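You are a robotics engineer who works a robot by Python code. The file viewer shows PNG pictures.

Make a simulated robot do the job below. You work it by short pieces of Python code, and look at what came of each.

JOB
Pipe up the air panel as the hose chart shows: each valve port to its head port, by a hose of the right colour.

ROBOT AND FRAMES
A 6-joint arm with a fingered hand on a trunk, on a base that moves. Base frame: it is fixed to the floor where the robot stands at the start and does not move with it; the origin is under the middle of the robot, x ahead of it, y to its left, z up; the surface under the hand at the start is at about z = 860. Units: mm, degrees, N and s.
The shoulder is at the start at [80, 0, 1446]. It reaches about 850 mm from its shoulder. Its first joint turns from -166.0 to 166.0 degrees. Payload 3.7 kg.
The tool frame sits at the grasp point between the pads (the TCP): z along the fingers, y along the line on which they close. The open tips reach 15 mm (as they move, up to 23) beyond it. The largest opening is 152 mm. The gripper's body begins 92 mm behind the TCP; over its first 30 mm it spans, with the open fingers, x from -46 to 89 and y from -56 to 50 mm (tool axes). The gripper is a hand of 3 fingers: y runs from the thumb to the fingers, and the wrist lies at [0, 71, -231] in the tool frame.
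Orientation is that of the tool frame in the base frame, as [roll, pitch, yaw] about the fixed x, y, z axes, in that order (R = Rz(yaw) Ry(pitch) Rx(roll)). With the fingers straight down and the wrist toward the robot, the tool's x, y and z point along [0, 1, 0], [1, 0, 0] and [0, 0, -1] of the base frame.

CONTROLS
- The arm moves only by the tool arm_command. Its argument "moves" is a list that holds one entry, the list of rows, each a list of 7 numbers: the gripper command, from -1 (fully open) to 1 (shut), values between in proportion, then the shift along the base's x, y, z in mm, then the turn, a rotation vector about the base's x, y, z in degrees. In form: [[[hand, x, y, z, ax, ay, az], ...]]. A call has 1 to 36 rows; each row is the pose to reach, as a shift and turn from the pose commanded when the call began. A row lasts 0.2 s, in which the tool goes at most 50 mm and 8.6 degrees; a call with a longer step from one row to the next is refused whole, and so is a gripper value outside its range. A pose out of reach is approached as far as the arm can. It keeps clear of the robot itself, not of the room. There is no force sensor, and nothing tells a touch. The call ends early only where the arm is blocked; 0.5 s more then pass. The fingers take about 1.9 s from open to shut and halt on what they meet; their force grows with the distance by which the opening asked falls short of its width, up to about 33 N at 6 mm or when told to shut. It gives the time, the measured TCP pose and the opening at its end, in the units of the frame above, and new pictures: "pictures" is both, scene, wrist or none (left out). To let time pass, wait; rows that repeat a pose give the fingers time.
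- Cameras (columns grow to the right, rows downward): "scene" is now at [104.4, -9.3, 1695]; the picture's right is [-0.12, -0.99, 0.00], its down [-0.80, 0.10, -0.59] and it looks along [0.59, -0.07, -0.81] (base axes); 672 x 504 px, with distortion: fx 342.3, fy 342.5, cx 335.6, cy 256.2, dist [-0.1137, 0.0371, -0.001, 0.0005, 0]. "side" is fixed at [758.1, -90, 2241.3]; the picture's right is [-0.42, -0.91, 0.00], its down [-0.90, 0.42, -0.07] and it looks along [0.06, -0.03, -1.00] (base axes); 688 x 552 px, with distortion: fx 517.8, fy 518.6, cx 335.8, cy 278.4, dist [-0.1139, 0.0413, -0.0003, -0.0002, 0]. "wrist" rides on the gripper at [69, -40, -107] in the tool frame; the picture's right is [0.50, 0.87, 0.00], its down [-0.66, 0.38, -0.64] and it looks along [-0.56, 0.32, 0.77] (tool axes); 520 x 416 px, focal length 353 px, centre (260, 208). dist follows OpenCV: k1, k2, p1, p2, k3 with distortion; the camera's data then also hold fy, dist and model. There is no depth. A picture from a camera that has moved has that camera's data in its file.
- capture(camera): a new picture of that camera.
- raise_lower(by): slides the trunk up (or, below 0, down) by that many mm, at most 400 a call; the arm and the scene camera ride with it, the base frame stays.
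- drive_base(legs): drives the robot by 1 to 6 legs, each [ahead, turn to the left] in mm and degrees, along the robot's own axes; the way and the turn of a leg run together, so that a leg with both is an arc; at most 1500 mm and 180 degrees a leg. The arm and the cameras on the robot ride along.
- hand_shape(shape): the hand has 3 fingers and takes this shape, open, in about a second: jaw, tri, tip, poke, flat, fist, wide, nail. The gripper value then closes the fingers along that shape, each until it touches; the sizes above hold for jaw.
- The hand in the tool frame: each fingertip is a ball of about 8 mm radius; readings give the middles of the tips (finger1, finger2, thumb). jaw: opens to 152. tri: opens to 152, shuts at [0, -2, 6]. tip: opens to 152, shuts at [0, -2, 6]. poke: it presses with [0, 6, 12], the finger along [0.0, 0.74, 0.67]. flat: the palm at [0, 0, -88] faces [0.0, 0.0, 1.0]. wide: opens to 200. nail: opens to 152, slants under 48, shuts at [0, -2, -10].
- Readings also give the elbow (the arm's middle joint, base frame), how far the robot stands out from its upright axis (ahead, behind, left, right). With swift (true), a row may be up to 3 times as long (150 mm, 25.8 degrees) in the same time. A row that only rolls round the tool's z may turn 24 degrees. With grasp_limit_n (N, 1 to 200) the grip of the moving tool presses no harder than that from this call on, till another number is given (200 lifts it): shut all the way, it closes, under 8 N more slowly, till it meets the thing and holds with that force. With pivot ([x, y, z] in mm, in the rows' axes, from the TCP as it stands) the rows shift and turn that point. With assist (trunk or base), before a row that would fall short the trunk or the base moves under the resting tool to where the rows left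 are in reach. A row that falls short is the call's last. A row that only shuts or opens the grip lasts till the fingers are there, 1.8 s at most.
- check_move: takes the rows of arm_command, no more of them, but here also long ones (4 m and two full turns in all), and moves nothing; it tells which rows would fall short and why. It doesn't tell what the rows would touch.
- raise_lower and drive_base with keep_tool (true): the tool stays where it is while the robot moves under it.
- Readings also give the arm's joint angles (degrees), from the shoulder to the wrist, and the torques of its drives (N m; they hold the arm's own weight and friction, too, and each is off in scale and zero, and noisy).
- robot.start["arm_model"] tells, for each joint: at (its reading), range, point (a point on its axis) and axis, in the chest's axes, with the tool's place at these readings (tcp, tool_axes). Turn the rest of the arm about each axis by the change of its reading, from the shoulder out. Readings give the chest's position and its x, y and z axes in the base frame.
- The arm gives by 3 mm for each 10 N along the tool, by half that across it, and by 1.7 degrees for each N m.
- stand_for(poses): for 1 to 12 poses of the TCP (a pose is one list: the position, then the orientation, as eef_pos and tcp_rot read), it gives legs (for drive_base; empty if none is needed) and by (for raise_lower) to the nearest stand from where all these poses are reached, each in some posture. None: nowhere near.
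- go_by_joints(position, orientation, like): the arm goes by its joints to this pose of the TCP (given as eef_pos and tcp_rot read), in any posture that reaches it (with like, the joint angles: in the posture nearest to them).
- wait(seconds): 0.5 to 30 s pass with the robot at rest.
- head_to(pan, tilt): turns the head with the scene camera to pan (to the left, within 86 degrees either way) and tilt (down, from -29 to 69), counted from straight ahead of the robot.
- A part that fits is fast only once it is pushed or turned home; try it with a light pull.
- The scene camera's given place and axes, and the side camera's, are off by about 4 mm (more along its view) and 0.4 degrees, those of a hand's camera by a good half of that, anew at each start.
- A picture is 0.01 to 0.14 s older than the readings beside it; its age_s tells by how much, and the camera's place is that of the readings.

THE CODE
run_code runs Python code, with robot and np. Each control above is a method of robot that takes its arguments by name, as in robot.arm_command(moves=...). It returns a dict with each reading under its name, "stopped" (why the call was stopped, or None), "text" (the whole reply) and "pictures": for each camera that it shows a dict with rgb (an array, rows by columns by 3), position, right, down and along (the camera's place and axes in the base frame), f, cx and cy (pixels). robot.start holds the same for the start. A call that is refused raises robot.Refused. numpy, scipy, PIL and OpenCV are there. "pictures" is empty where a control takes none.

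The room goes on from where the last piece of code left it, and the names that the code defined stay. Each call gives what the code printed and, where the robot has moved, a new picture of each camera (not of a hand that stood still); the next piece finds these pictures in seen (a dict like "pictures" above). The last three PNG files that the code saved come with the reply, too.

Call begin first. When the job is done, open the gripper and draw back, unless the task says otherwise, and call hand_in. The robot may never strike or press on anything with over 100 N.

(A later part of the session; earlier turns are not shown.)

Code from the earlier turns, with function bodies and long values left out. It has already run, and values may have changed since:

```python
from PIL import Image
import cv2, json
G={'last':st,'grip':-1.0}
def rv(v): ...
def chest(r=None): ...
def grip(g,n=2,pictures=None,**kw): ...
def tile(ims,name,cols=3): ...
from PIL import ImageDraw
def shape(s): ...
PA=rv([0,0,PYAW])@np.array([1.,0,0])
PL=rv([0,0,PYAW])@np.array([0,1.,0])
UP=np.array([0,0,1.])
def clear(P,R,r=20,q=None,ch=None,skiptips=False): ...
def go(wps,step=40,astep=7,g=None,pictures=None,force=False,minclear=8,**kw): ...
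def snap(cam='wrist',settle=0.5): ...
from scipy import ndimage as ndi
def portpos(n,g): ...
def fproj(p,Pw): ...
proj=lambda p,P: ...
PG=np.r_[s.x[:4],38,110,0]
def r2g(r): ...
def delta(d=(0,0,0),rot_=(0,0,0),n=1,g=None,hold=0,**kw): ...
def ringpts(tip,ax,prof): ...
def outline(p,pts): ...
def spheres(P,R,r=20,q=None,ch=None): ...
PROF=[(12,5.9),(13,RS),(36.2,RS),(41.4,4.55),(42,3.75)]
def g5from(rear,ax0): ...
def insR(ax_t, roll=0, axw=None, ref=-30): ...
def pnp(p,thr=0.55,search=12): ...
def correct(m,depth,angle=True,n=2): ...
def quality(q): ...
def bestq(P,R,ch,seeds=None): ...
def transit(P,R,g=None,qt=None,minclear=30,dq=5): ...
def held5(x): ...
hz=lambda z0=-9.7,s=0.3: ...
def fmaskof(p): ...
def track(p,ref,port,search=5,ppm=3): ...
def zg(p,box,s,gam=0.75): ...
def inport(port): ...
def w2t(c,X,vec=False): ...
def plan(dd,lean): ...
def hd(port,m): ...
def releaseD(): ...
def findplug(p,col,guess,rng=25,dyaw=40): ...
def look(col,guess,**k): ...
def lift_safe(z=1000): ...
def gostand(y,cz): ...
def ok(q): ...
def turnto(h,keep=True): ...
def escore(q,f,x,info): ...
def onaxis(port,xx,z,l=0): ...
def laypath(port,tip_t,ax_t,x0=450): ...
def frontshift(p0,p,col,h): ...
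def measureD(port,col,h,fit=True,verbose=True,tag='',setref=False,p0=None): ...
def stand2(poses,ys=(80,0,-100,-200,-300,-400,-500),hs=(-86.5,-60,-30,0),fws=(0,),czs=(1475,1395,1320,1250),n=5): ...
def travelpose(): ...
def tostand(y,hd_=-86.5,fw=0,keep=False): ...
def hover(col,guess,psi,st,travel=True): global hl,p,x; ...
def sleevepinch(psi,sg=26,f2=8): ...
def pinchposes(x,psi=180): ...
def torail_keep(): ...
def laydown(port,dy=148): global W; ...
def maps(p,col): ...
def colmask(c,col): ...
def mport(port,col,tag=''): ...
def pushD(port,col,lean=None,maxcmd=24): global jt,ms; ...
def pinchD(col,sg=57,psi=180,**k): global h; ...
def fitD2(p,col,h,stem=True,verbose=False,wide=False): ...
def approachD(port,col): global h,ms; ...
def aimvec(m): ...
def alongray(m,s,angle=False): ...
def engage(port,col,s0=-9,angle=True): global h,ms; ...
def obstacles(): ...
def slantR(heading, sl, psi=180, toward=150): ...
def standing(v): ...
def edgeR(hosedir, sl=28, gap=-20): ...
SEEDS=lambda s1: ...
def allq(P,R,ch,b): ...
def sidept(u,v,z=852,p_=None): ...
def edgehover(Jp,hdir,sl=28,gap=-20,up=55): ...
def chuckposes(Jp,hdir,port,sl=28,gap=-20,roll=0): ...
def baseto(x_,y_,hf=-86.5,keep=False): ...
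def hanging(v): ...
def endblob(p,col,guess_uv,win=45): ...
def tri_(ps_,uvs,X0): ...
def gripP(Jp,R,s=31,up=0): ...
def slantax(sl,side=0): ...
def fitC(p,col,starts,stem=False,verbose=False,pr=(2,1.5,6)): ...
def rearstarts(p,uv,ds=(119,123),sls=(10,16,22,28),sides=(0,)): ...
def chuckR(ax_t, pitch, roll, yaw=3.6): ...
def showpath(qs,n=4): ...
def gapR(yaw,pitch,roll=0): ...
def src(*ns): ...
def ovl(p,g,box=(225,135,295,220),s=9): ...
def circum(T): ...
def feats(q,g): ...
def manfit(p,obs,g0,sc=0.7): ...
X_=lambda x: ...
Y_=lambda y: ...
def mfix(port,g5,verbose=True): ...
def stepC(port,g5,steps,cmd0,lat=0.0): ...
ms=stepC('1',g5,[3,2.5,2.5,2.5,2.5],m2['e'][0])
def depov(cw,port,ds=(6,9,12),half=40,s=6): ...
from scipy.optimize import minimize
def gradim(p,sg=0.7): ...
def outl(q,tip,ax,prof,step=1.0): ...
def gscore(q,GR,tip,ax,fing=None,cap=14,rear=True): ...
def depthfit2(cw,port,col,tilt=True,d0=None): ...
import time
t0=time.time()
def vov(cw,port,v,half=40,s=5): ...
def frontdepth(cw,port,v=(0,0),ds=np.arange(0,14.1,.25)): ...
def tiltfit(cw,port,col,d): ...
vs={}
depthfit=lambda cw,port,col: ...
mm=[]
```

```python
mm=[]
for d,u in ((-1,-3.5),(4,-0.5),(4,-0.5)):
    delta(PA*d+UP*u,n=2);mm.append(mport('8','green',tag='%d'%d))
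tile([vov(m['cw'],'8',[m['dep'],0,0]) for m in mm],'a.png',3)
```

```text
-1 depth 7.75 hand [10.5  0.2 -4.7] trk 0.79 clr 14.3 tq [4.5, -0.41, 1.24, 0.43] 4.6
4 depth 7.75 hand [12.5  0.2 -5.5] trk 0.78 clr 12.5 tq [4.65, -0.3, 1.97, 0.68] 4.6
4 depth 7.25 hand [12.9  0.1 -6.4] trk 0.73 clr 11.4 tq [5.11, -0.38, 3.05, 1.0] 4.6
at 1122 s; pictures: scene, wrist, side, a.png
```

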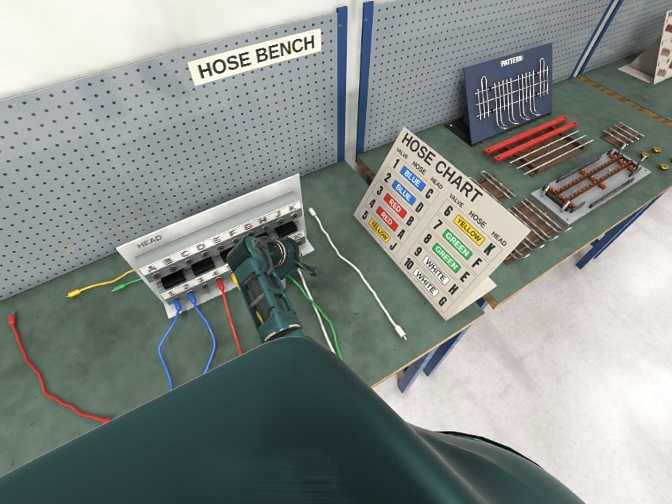

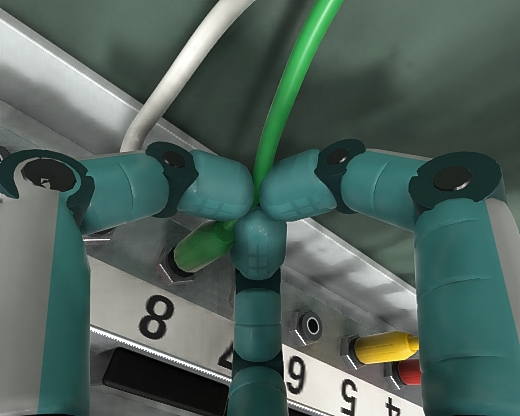

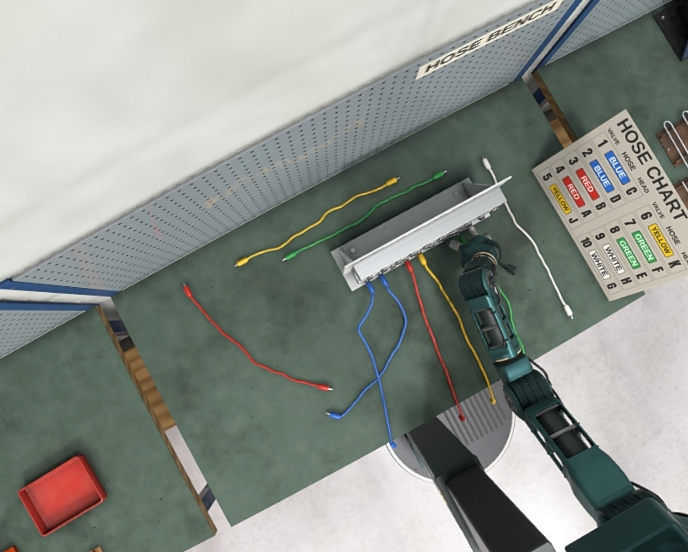

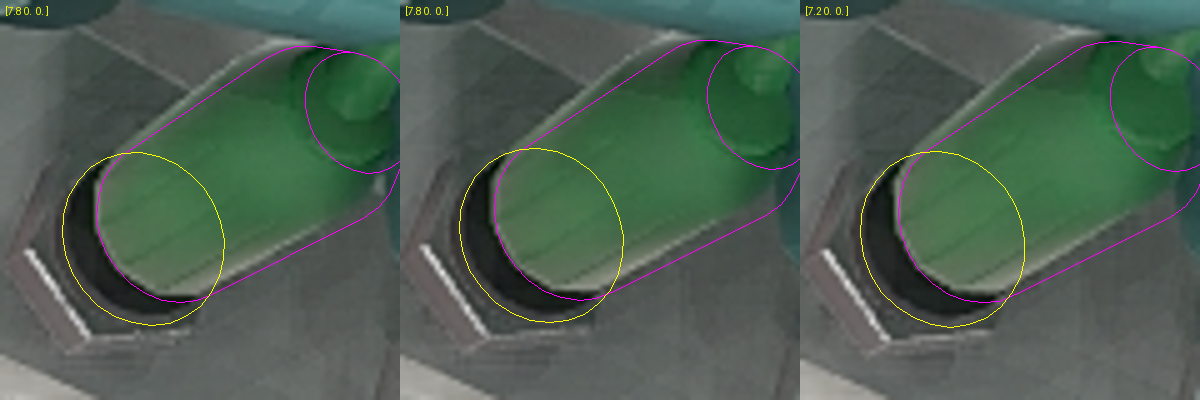

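```python
mm=[]
for k in range(3):
    delta(PA*2.5+PL*0.6,n=2);mm.append(mport('8','green',tag='%d'%k))
    if mm[-1]['dep']>10.5: break
tile([vov(m['cw'],'8',[m['dep'],0,0]) for m in mm],'a.png',3)
```

```text
0 depth 7.25 hand [13.3  0.6 -6.5] trk 0.77 clr 10.7 tq [6.03, -0.25, 3.81, 1.14] 4.6
1 depth 6.75 hand [13.2  0.7 -6.8] trk 0.77 clr 9.7 tq [6.96, -0.2, 4.69, 1.28] 4.7
2 depth 8.5 hand [18.   3.3 -5.6] trk 0.75 clr 6.4 tq [5.83, -0.6, 3.9, 1.12] 4.6
at 1126 s; pictures: scene, wrist, side, a.png
```

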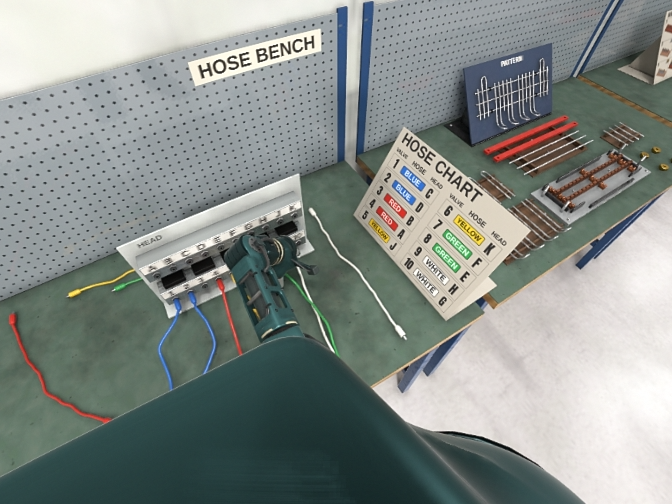

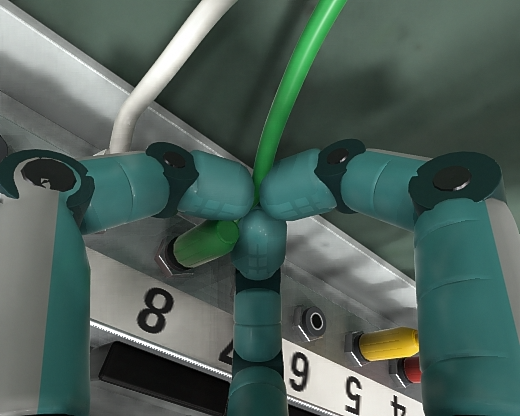

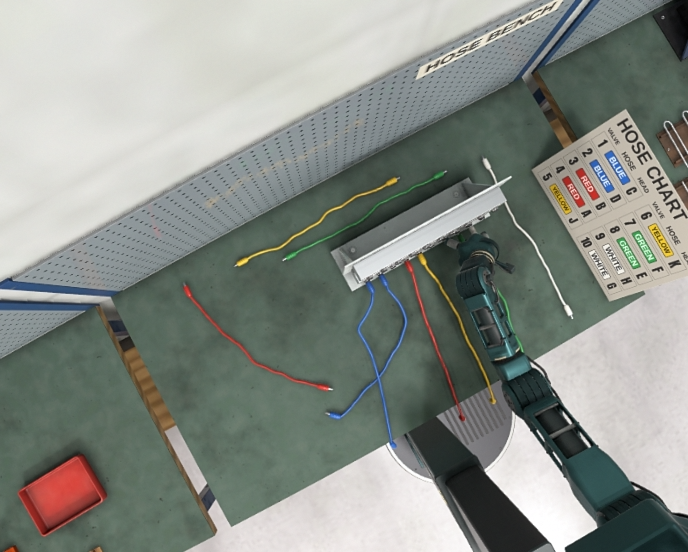

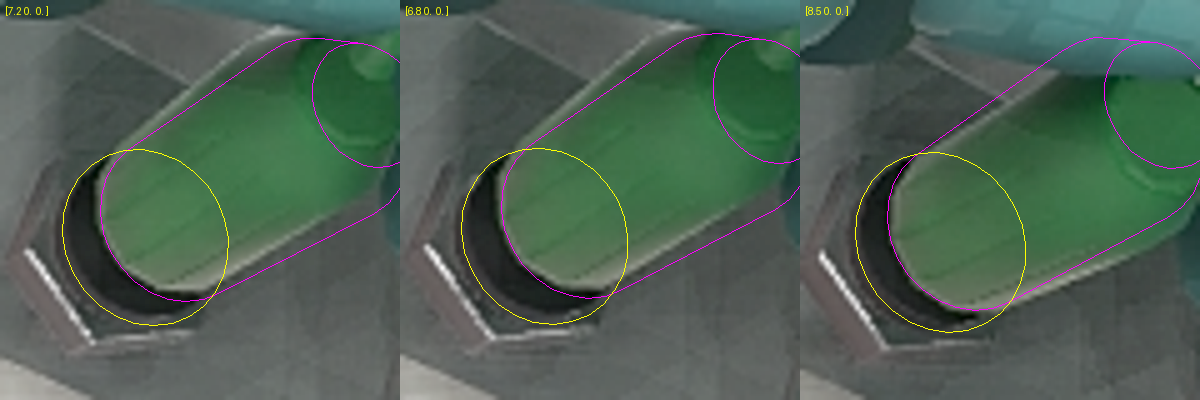

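```python
mm=[]
for d,l,u in ((-8,-1,1),(-7,-1,1),(-4,0,1)):
    delta(PA*d+UP*u+PL*l,n=3);mm.append(mport('8','green',tag='%d'%d))
tile([vov(m['cw'],'8',[m['dep'],0,0]) for m in mm],'a.png',3)
```

```text
-8 depth 8.75 hand [16.2  2.4 -5.7] trk 0.76 clr 8.2 tq [5.4, -0.64, 1.92, 0.64] 4.1
-7 depth 9.0 hand [12.   0.2 -4. ] trk 0.78 clr 13.6 tq [3.68, -0.8, 0.67, 0.22] 3.7
-4 depth 9.0 hand [ 9.8  0.1 -3.3] trk 0.8 clr 15.5 tq [2.99, -0.81, 0.06, 0.03] 3.8
at 1131 s; pictures: scene, wrist, side, a.png
```

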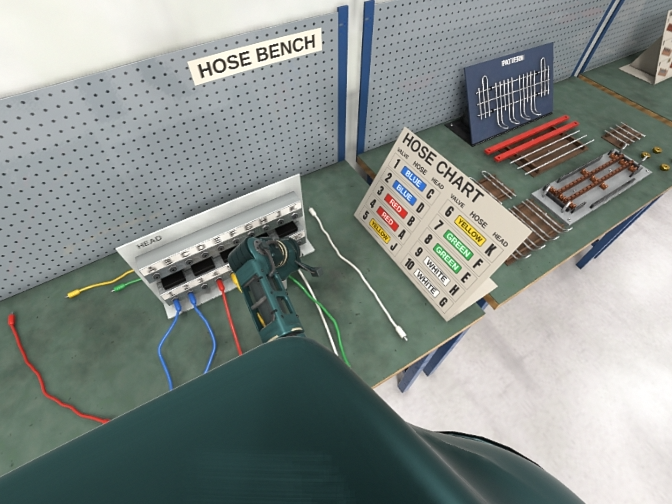

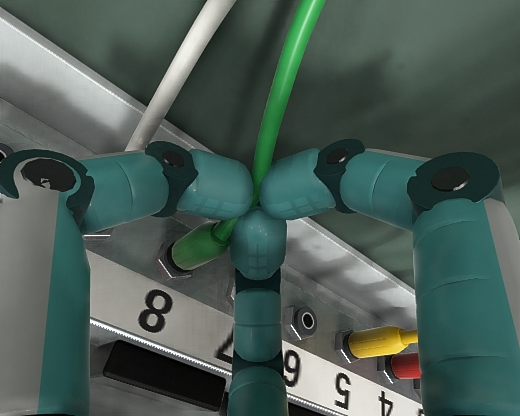

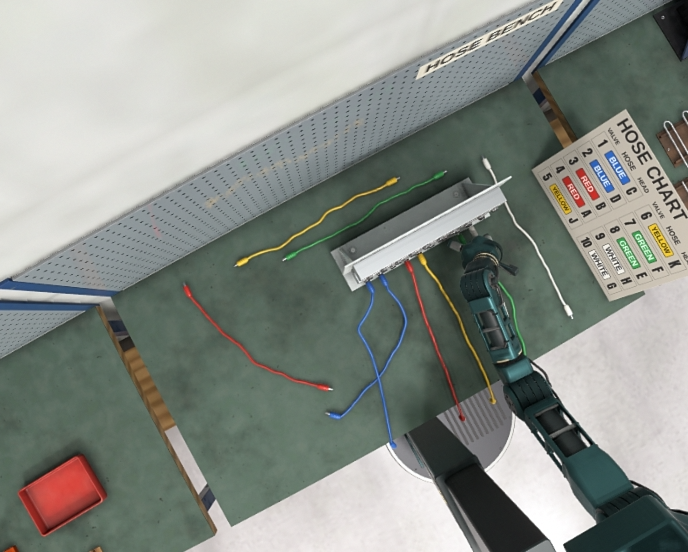

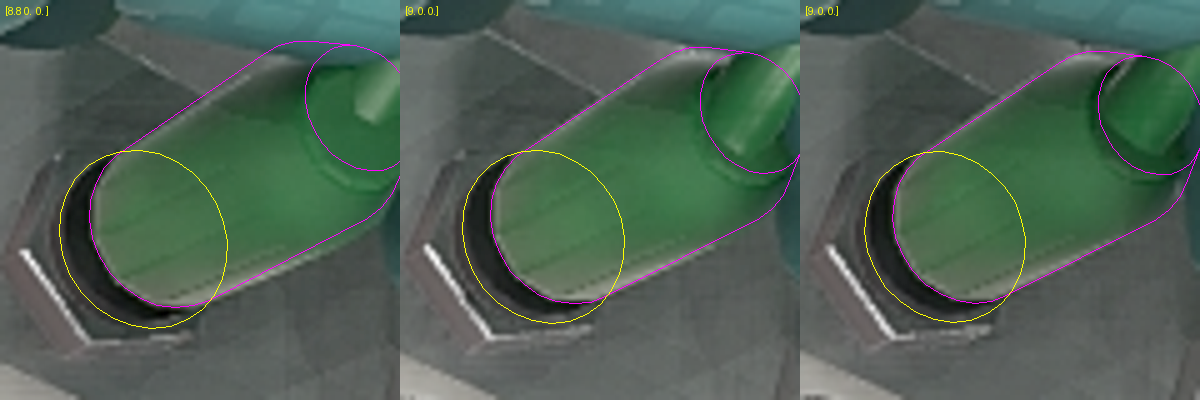

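```python
mm=[]
for d in (-2.5,-2.5):
    delta(PA*d,n=2);mm.append(mport('8','green',tag='%d'%d))
    if mm[-1]['dep']<7.5: break
print([ (n,frontdepth(mm[0]['cw'],n)) for n in '45'])
tile([vov(m['cw'],'8',[m['dep'],0,0]) for m in mm]+[vov(mm[0]['cw'],'5',[12,0,0])],'a.png',3)
```

```text
-2 depth 8.5 hand [ 7.8  0.2 -2.8] trk 0.81 clr 17.9 tq [3.16, -0.72, -0.06, -0.08] 3.7
-2 depth 7.5 hand [ 5.8  0.4 -2.4] trk 0.8 clr 18.6 tq [2.8, -0.72, -0.35, -0.18] 3.7
[('4', (12.0, 33.8)), ('5', (12.25, 39.6))]
at 1133 s; pictures: scene, wrist, side, a.png
```

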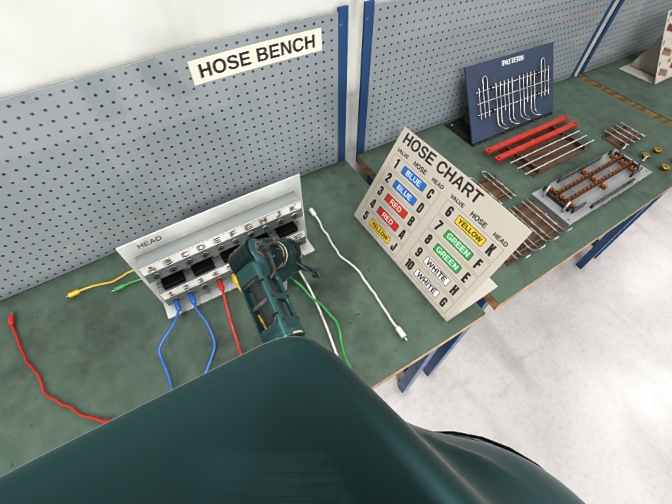

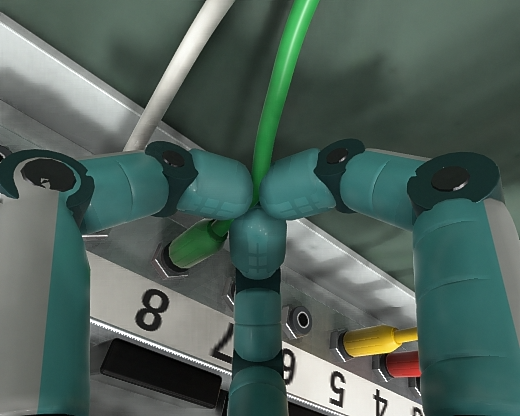

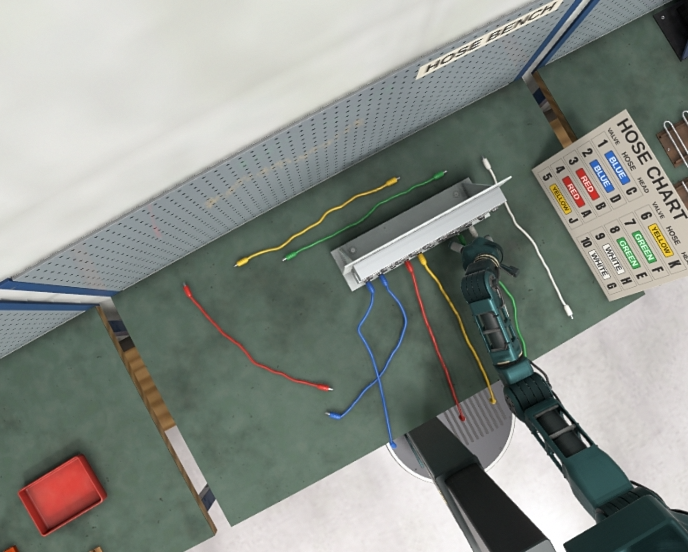

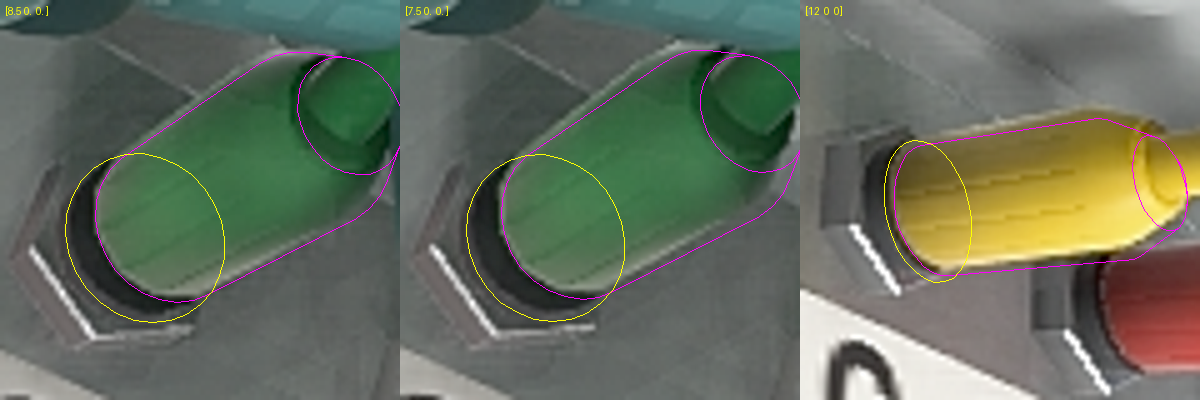

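```python
mm=[]
for d,l in ((6,0.5),(5,0),(-4,0)):
    delta(PA*d+PL*l,n=2);mm.append(mport('8','green',tag='%d'%d))
releaseD();pa_=snap()
tile([vov(m['cw'],'8',[m['dep'],0,0]) for m in mm],'a.png',3)
cw,names,d_,rms=pnp(pa_);print(names,d_,[(n,frontdepth(cw,n)) for n in ('8','9','5','4')])
```

```text
6 depth 7.75 hand [ 8.1  0.1 -2.9] trk 0.78 clr 16.5 tq [3.8, -0.66, 0.7, 0.1] 3.8
5 depth 8.5 hand [11.4  0.7 -3. ] trk 0.78 clr 14.0 tq [4.32, -0.48, 1.59, 0.61] 3.8
-4 depth 8.25 hand [ 8.7  0.5 -2.5] trk 0.82 clr 14.9 tq [3.88, -0.45, 0.89, 0.26] 3.8
['3', '7', '10', 'H'] [ 0.25  3.36 -0.67 -0.05 -0.02 -0.02] [('8', (10.75, 5.4)), ('9', (5.75, 2.7)), ('5', (12.5, 59.3)), ('4', (12.0, 51.2))]
at 1140 s; pictures: scene, wrist, side, a.png
```

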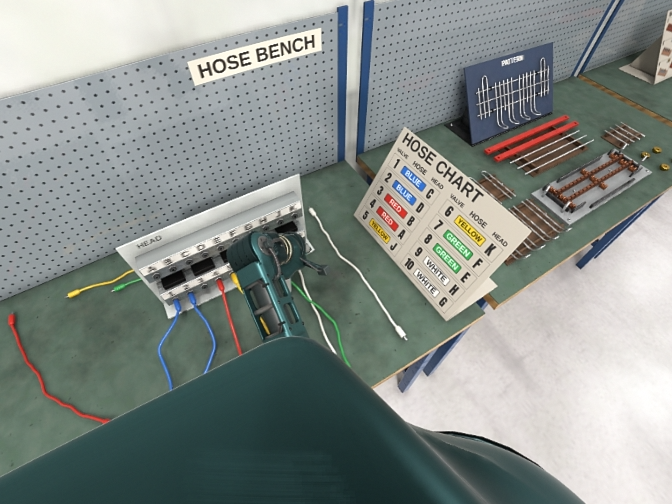

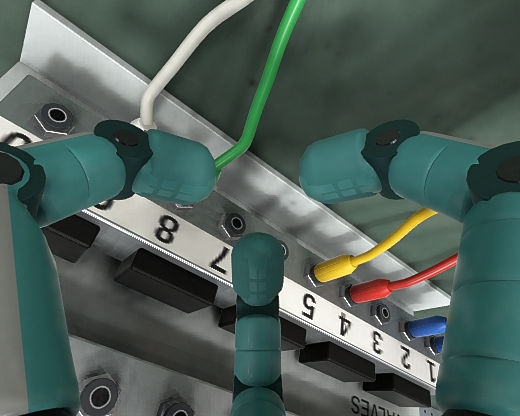

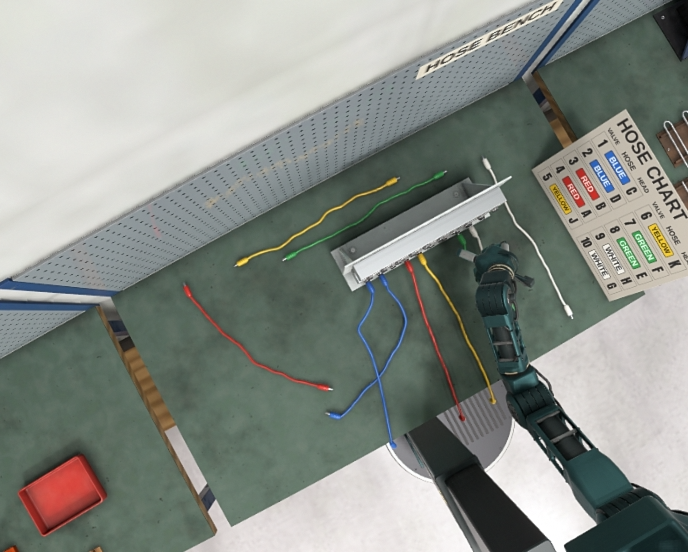

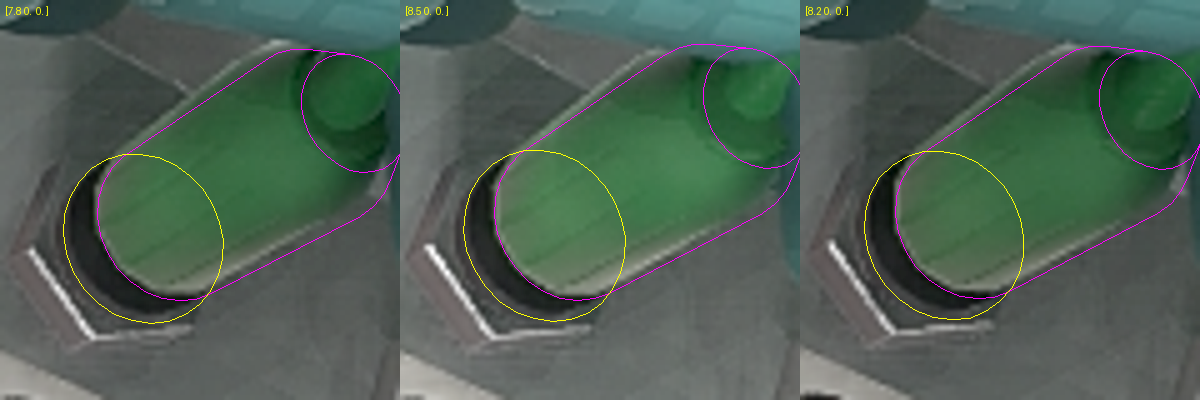

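```python
delta(-PL*55-PA*25+UP*5,n=4,g=r2g(42));grip(r2g(42),2)
pa_=snap();cw,names,d_,rms=pnp(pa_);print(names,d_,[(n,frontdepth(cw,n)) for n in ('8','9','5','4')])
tile([vov(cw,n,[frontdepth(cw,n)[0],0,0],half=32,s=7) for n in ('9','8','5')],'a.png',3)
```

```text
['3', '6', '10', 'J'] [-0.38  3.79 -0.19  0.04 -0.03  0.02] [('8', (9.25, 58.1)), ('9', (10.75, 60.0)), ('5', (12.5, 58.8)), ('4', (11.75, 47.4))]
at 1142 s; pictures: scene, wrist, side, a.png
```

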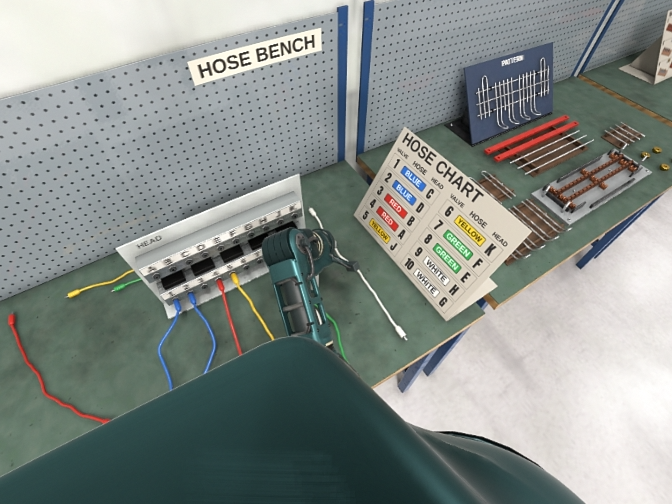

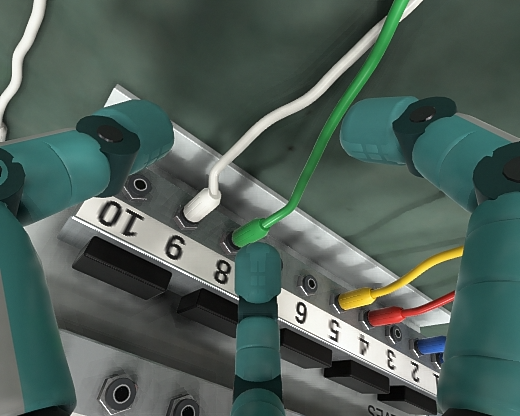

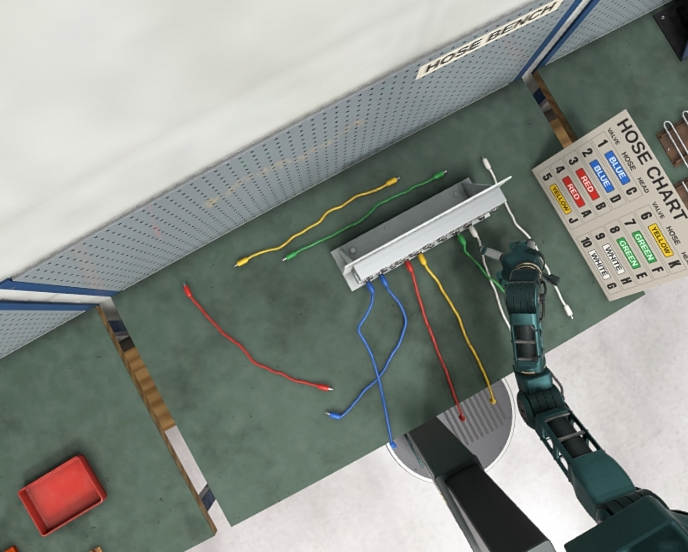

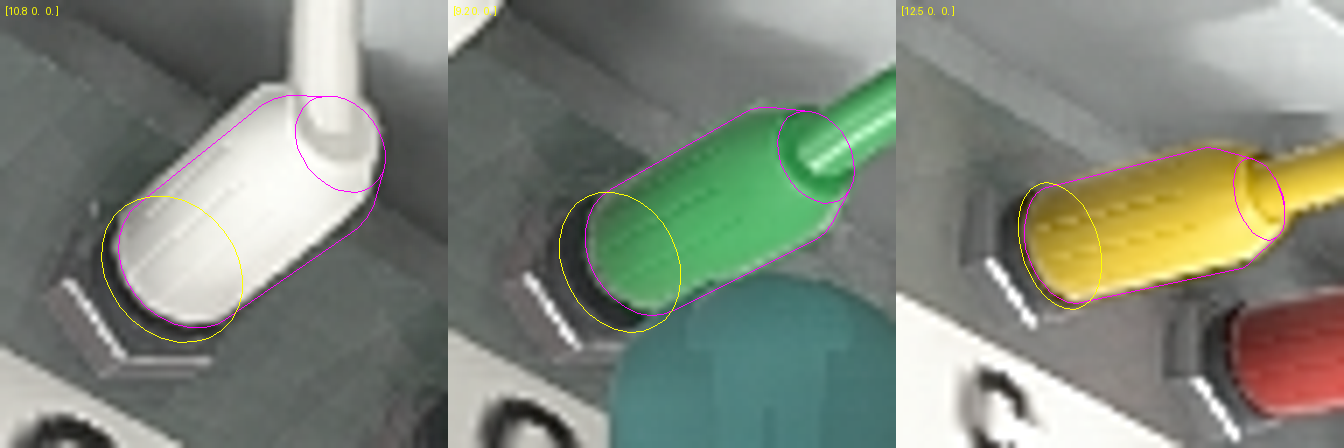

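```python
print(portpos('8',PG)-portpos('9',PG),portpos('8',PG),portpos('E',PG))
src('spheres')
SEAT=['1','2','4','5','8','9']
def plugclear(P,R,r,skip):
    X,rad,names=spheres(P,R,r);best=(1e9,)
    for n in SEAT:
        if n==skip: continue
        a_=portpos(n,PG);t=np.clip((X-a_)@-PA,0,30);d=np.linalg.norm(X-(a_-np.outer(t,PA)),axis=1)-rad-7;i=d.argmin()
        if d[i]<best[0]: best=(round(float(d[i]),1),n,names[i])
    return best
def chuckon(port,depth,roll,pitch=0,s=29):
    # chuck round a plug that stands `depth` mm in the port; fingertips `s` mm behind its tip
    R=rv(PL*pitch)@insR(np.array([0,0,1.]),roll);return portpos(port,PG)+PA*(depth-s)-R@np.array([-0.3,0.4,5.3]),R
for pitch in (0,4):
  for roll in (55,60,65,70,80,100,120,130):
    P_,R_=chuckon('8',12,roll,pitch);q=bestq(P_,R_,chest(),seeds=[[-75,20,0,60,30,-40,-35],[-85,20,0,60,0,-40,30]])
    print(pitch,roll,clear(P_,R_,17),plugclear(P_,R_,17,'8'),None if q is None else (q.round(),round(quality(q))))
print(G['last']['robot x, y, heading'],G['last']['joint angles'])
```

```text
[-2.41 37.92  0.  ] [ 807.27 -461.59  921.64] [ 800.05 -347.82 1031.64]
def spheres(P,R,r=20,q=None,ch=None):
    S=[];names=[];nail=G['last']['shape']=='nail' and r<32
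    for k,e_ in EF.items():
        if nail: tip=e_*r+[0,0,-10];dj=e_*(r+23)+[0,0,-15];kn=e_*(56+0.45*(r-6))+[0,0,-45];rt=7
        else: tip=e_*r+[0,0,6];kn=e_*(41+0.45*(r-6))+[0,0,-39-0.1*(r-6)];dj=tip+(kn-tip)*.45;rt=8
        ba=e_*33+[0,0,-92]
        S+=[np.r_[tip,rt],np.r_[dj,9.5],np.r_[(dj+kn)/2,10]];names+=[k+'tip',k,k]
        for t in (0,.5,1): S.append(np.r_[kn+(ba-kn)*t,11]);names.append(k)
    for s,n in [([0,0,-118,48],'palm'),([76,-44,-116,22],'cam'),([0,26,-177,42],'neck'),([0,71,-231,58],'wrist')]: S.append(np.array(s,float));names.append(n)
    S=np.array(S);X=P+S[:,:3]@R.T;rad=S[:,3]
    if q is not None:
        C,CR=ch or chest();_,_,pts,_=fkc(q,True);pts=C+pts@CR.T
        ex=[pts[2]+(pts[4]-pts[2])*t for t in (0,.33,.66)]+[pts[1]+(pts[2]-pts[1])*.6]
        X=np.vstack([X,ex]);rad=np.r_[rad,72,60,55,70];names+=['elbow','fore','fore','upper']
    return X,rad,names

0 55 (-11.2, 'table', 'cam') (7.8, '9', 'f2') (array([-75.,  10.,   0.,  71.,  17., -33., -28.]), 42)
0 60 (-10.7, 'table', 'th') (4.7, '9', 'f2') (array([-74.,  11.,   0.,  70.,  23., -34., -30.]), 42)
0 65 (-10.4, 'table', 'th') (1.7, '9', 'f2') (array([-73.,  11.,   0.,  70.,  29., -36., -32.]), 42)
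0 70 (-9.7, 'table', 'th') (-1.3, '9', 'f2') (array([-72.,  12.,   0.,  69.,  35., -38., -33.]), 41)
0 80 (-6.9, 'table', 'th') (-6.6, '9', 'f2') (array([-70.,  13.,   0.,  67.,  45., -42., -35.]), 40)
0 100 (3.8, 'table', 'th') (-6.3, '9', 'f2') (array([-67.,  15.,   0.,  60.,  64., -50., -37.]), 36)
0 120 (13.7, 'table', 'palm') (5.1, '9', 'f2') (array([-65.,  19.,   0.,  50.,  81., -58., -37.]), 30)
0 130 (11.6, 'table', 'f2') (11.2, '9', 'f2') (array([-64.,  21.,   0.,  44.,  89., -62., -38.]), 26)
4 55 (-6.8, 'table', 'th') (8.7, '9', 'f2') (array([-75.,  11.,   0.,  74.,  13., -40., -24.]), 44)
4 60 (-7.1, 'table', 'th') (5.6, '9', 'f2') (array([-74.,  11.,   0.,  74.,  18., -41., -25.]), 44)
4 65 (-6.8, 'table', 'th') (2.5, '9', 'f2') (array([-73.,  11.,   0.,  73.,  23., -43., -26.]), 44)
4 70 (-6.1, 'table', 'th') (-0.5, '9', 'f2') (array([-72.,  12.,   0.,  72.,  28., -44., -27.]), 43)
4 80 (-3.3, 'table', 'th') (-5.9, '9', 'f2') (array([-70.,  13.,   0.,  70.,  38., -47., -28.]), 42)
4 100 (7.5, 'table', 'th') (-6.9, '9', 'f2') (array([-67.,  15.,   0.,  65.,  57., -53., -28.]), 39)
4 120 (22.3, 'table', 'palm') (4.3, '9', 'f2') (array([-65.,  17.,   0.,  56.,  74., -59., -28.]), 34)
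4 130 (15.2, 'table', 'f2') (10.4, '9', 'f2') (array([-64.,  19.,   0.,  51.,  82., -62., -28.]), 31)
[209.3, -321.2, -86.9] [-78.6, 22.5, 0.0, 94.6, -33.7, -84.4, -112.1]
at 1142 s; pictures: none, as the robot has not moved
```

```python
delta(-PA*60+UP*60,n=3);shape('jaw');grip(r2g(26),2)
for roll in (115,120,125,130):
    P_,R_=chuckon('8',12,roll,4);print(roll,clear(P_,R_,17),plugclear(P_,R_,17,'8'),plugclear(P_-PA*28,R_,26,'8'),clear(P_-PA*28,R_,26))
Pc,Rc=chuckon('8',8.5,124,4);Pp=Pc-PA*50+UP*70
qt=bestq(Pp,Rc,chest(),seeds=[[-65,10,0,70,74,-59,-28]]);print(qt)
transit(Pp,Rc,qt=qt)
pa_=snap();cw,names,d_,rms=pnp(pa_);print(names,d_,rms)
```

```text
115 (18.9, 'valveblk', 'f1tip') (1.3, '9', 'f2') (8.9, '9', 'f2tip') (22.3, 'table', 'palm')
120 (18.9, 'valveblk', 'f1tip') (3.6, '9', 'f2') (10.6, '9', 'f2tip') (22.3, 'table', 'palm')
125 (18.9, 'valveblk', 'f1tip') (6.0, '9', 'f2') (12.4, '9', 'f2tip') (22.3, 'table', 'palm')
130 (18.9, 'valveblk', 'f1tip') (8.5, '9', 'f2') (14.3, '9', 'f2tip') (22.0, 'table', 'f2')
[-60.61   5.31   0.    87.82  67.93 -70.23  -7.01]
['6', '7', 'H'] [-0.73 -0.43 -0.5   0.02  0.05 -0.02] 0.02924957753134548
at 1154 s; pictures: scene, wrist, side
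```

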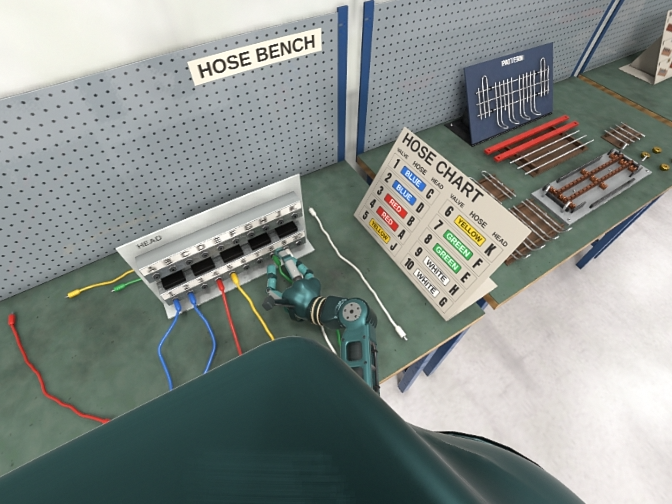

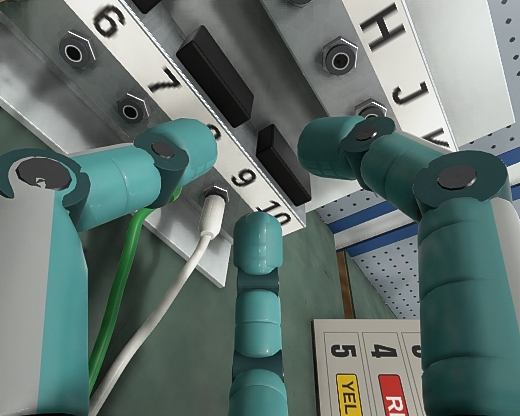

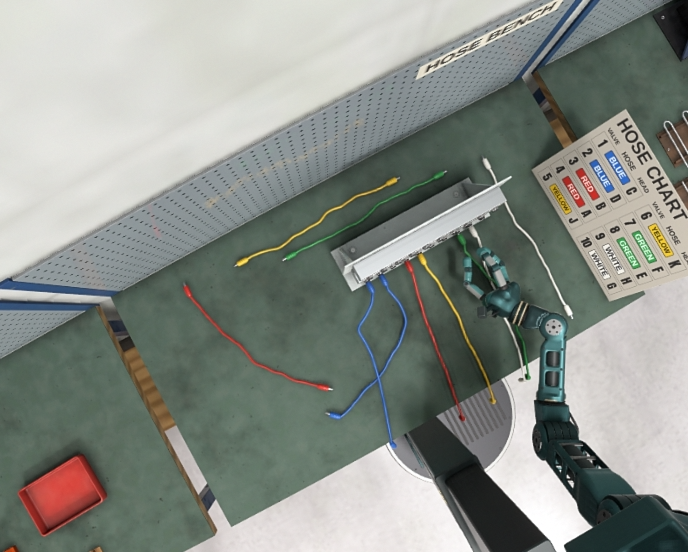

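```python
G['off']=d_[:3].copy()
go([(Pc-PA*27+UP*35-G['off'],Rc),(Pc-PA*27-G['off'],Rc)],step=12)
gC=np.r_[-0.3,0.4,5.3-1,0,0]   # ideal plug on the chuck axis, fingertips 29 mm behind its tip
def chuckg(R):
    ax_t=R.T@PA;return g5from(np.array([-0.3,0.4,5.3])-ax_t*13,ax_t)
gC=chuckg(Rc)
m=mfix('8',gC);print(frontdepth(m['cw'],'8'),frontdepth(m['cw'],'9'))
```

```text
d,l,u [-18.95   0.37   0.7 ] ang [0.1 0.1] rings ['7', '10'] rms 0.00 off [-0.7  0.9 -2.6  0.   0.   0. ] tq [-0.8, 7.68, 1.27, 3.03]
(7.5, 47.3) (10.5, 59.8)
at 1157 s; pictures: scene, wrist, side
```

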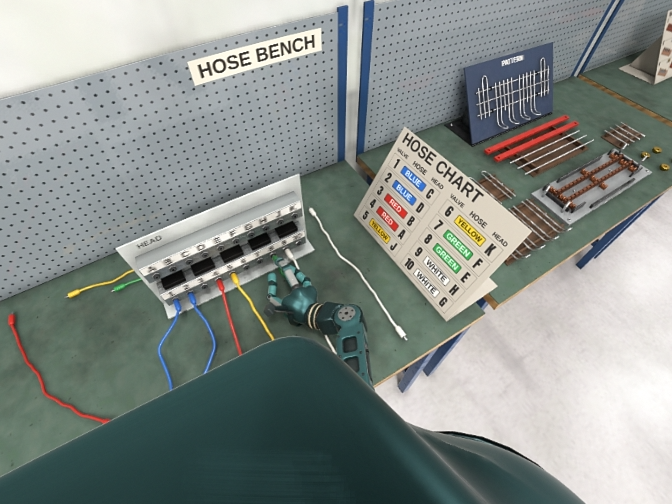

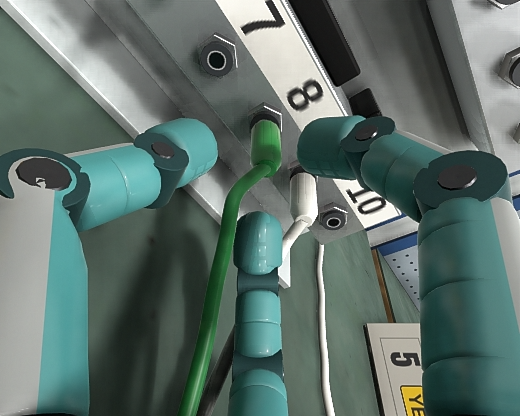

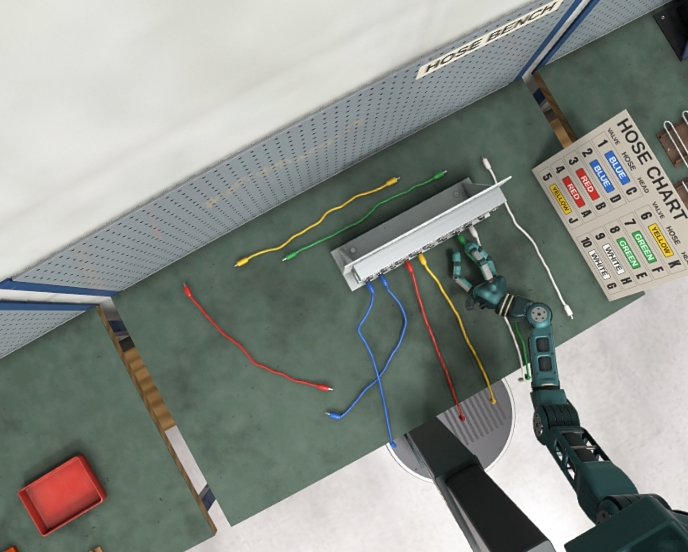

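```python
grip(r2g(20),2)
correct(m,7.5,angle=False);m=mfix('8',gC);print(frontdepth(m['cw'],'8'));m0=m
if np.abs(m['e']-[7.5,0,0]).max()>0.9: correct(m,7.5,angle=False)
grip(1,3,grasp_limit_n=5);m1=mfix('8',gC);print(frontdepth(m1['cw'],'8'),G['last']['fingertips'])
grip(1,3,grasp_limit_n=22);m2=mfix('8',gC);print(frontdepth(m2['cw'],'8'),G['last']['fingertips'])
tile([zg(k['p'],(205,115,315,225),4) for k in (m0,m1,m2)],'a.png',3)
```

```text
d,l,u [ 7.75 -0.29 -0.04] ang [-0.   0.1] rings ['7', '10'] rms 0.00 off [-1.3 -0.4 -0.3  0.  -0.  -0. ] tq [-1.12, 9.92, 1.57, 3.74]
(8.5, 35.9)
d,l,u [ 7.81 -0.31  0.1 ] ang [0.  0.1] rings ['7', '10'] rms 0.00 off [-1.4 -0.4 -0.3  0.1 -0.  -0. ] tq [-0.03, 9.11, 1.6, 3.02]
(8.75, 23.2) [[11.9, 6.8, 6.7], [-12.7, 6.8, 7.1], [0.1, -9.9, 5.7]]
d,l,u [ 8.16 -0.2   0.15] ang [0.  0.1] rings ['7', '10'] rms 0.00 off [-1.4 -0.4 -0.3  0.   0.  -0. ] tq [-0.24, 9.09, 1.23, 3.16]
(9.0, 20.6) [[9.9, 5.5, 5.6], [-11.8, 6.8, 6.5], [-0.3, -10.4, 4.6]]
at 1163 s; pictures: scene, wrist, side, a.png
```

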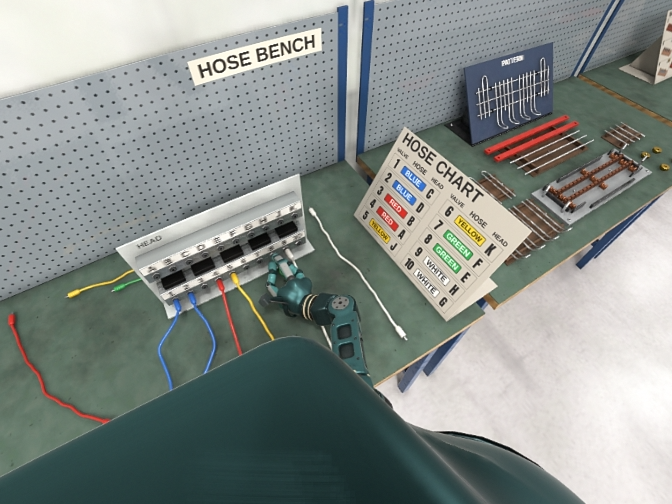

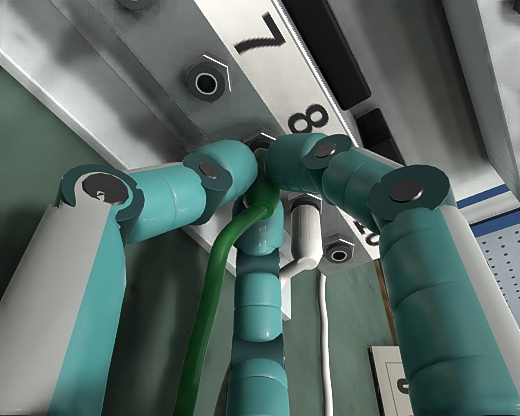

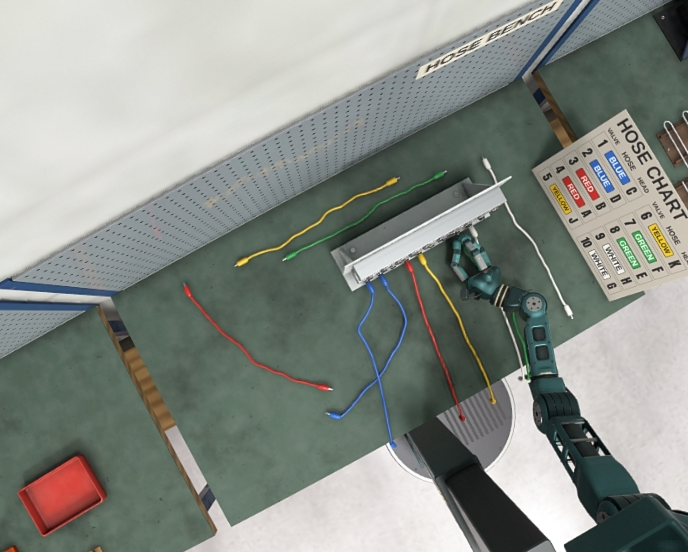

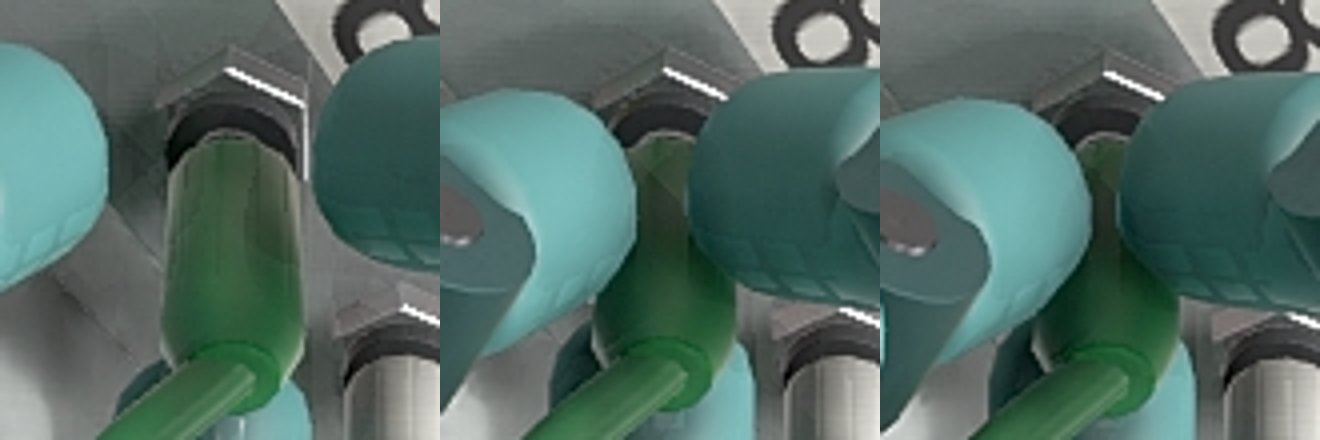

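```python
def pushC(port,g5,m0,maxlag=16,test=True):
    global ms
    ms=[m0];cmd=m0['e'][0];ok_=False
    while cmd-ms[-1]['e'][0]<maxlag and cmd<30:
        mm=stepC(port,g5,[2.5],cmd)[0];cmd=mm['cmd'];ms.append(mm)
        if mm['e'][0]>11.3 and mm['e'][0]-ms[-2]['e'][0]>2.3 and ms[-2]['e'][0]>6.5: ok_=True;break
        if mm['e'][0]>15 or np.abs(mm['e'][1:]).max()>3: break
    n1=len(ms)
    if ok_ and test:
        lag=cmd-ms[-1]['e'][0];ms+=stepC(port,g5,[1.5,-1.5-lag,-5.5,4.5],cmd)
    sel=[ms[0],ms[max(0,n1-2)],ms[n1-1]]+ms[n1+1:] if ok_ else ms[-6:]
    print('front',[frontdepth(k['cw'],port)[0] for k in ms])
    tile([zg(k['p'],(212,115,302,215),4) for k in sel],'a.png',3);return ok_
print(pushC('8',gC,m2))
```

```text
cmd 10.7 d,l,u [ 8.7 -0.2  0.1] ang [0.1 0.1] 2 tq [-0.31, 10.85, 1.04, 3.25, 0.83, 0.39, 0.16] tips [6.  6.5 4.8]
cmd 13.2 d,l,u [ 9.  -0.2 -0.1] ang [0.  0.1] 2 tq [-1.74, 12.66, 1.69, 3.06, 0.98, 0.66, 0.2] tips [6.  6.5 4.8]
cmd 15.7 d,l,u [ 9.3 -0.  -0.3] ang [0.  0.1] 2 tq [-1.86, 12.84, 0.74, 3.85, 0.99, 0.76, 0.14] tips [6.  6.5 4.8]
cmd 18.2 d,l,u [10.7 -0.  -0.8] ang [0.  0.2] 2 tq [-2.36, 14.9, 1.05, 3.99, 1.05, 1.07, 0.22] tips [6.  6.5 4.8]
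cmd 20.7 d,l,u [14.1  0.2 -0.4] ang [0.1 0.1] 2 tq [-1.4, 13.66, 1.05, 3.51, 1.01, 1.08, 0.16] tips [6.  6.5 4.8]
cmd 22.2 d,l,u [14.3  0.2 -0.6] ang [0.1 0.2] 2 tq [-1.63, 14.28, 0.96, 4.42, 0.98, 1.25, 0.24] tips [6.  6.5 4.8]
cmd 14.1 d,l,u [13.9  0.1 -0.4] ang [-0.   0.1] 2 tq [-0.41, 11.15, 0.95, 3.38, 0.89, 0.58, 0.09] tips [6.  6.5 4.8]
cmd 8.6 d,l,u [13.1 -0.1  0.2] ang [0.  0.2] 2 tq [0.87, 6.98, 0.76, 3.26, 0.87, 0.06, 0.1] tips [6.  6.5 4.8]
cmd 13.1 d,l,u [13.2 -0.   0.1] ang [-0.   0.2] 2 tq [-1.06, 9.9, 1.11, 3.24, 0.69, 0.09, 0.12] tips [6.  6.2 4.8]
front [9.0, 9.0, 9.0, 8.75, 8.75, 12.0, 12.0, 12.25, 12.0, 12.0]
True
at 1173 s; pictures: scene, wrist, side, a.png
```

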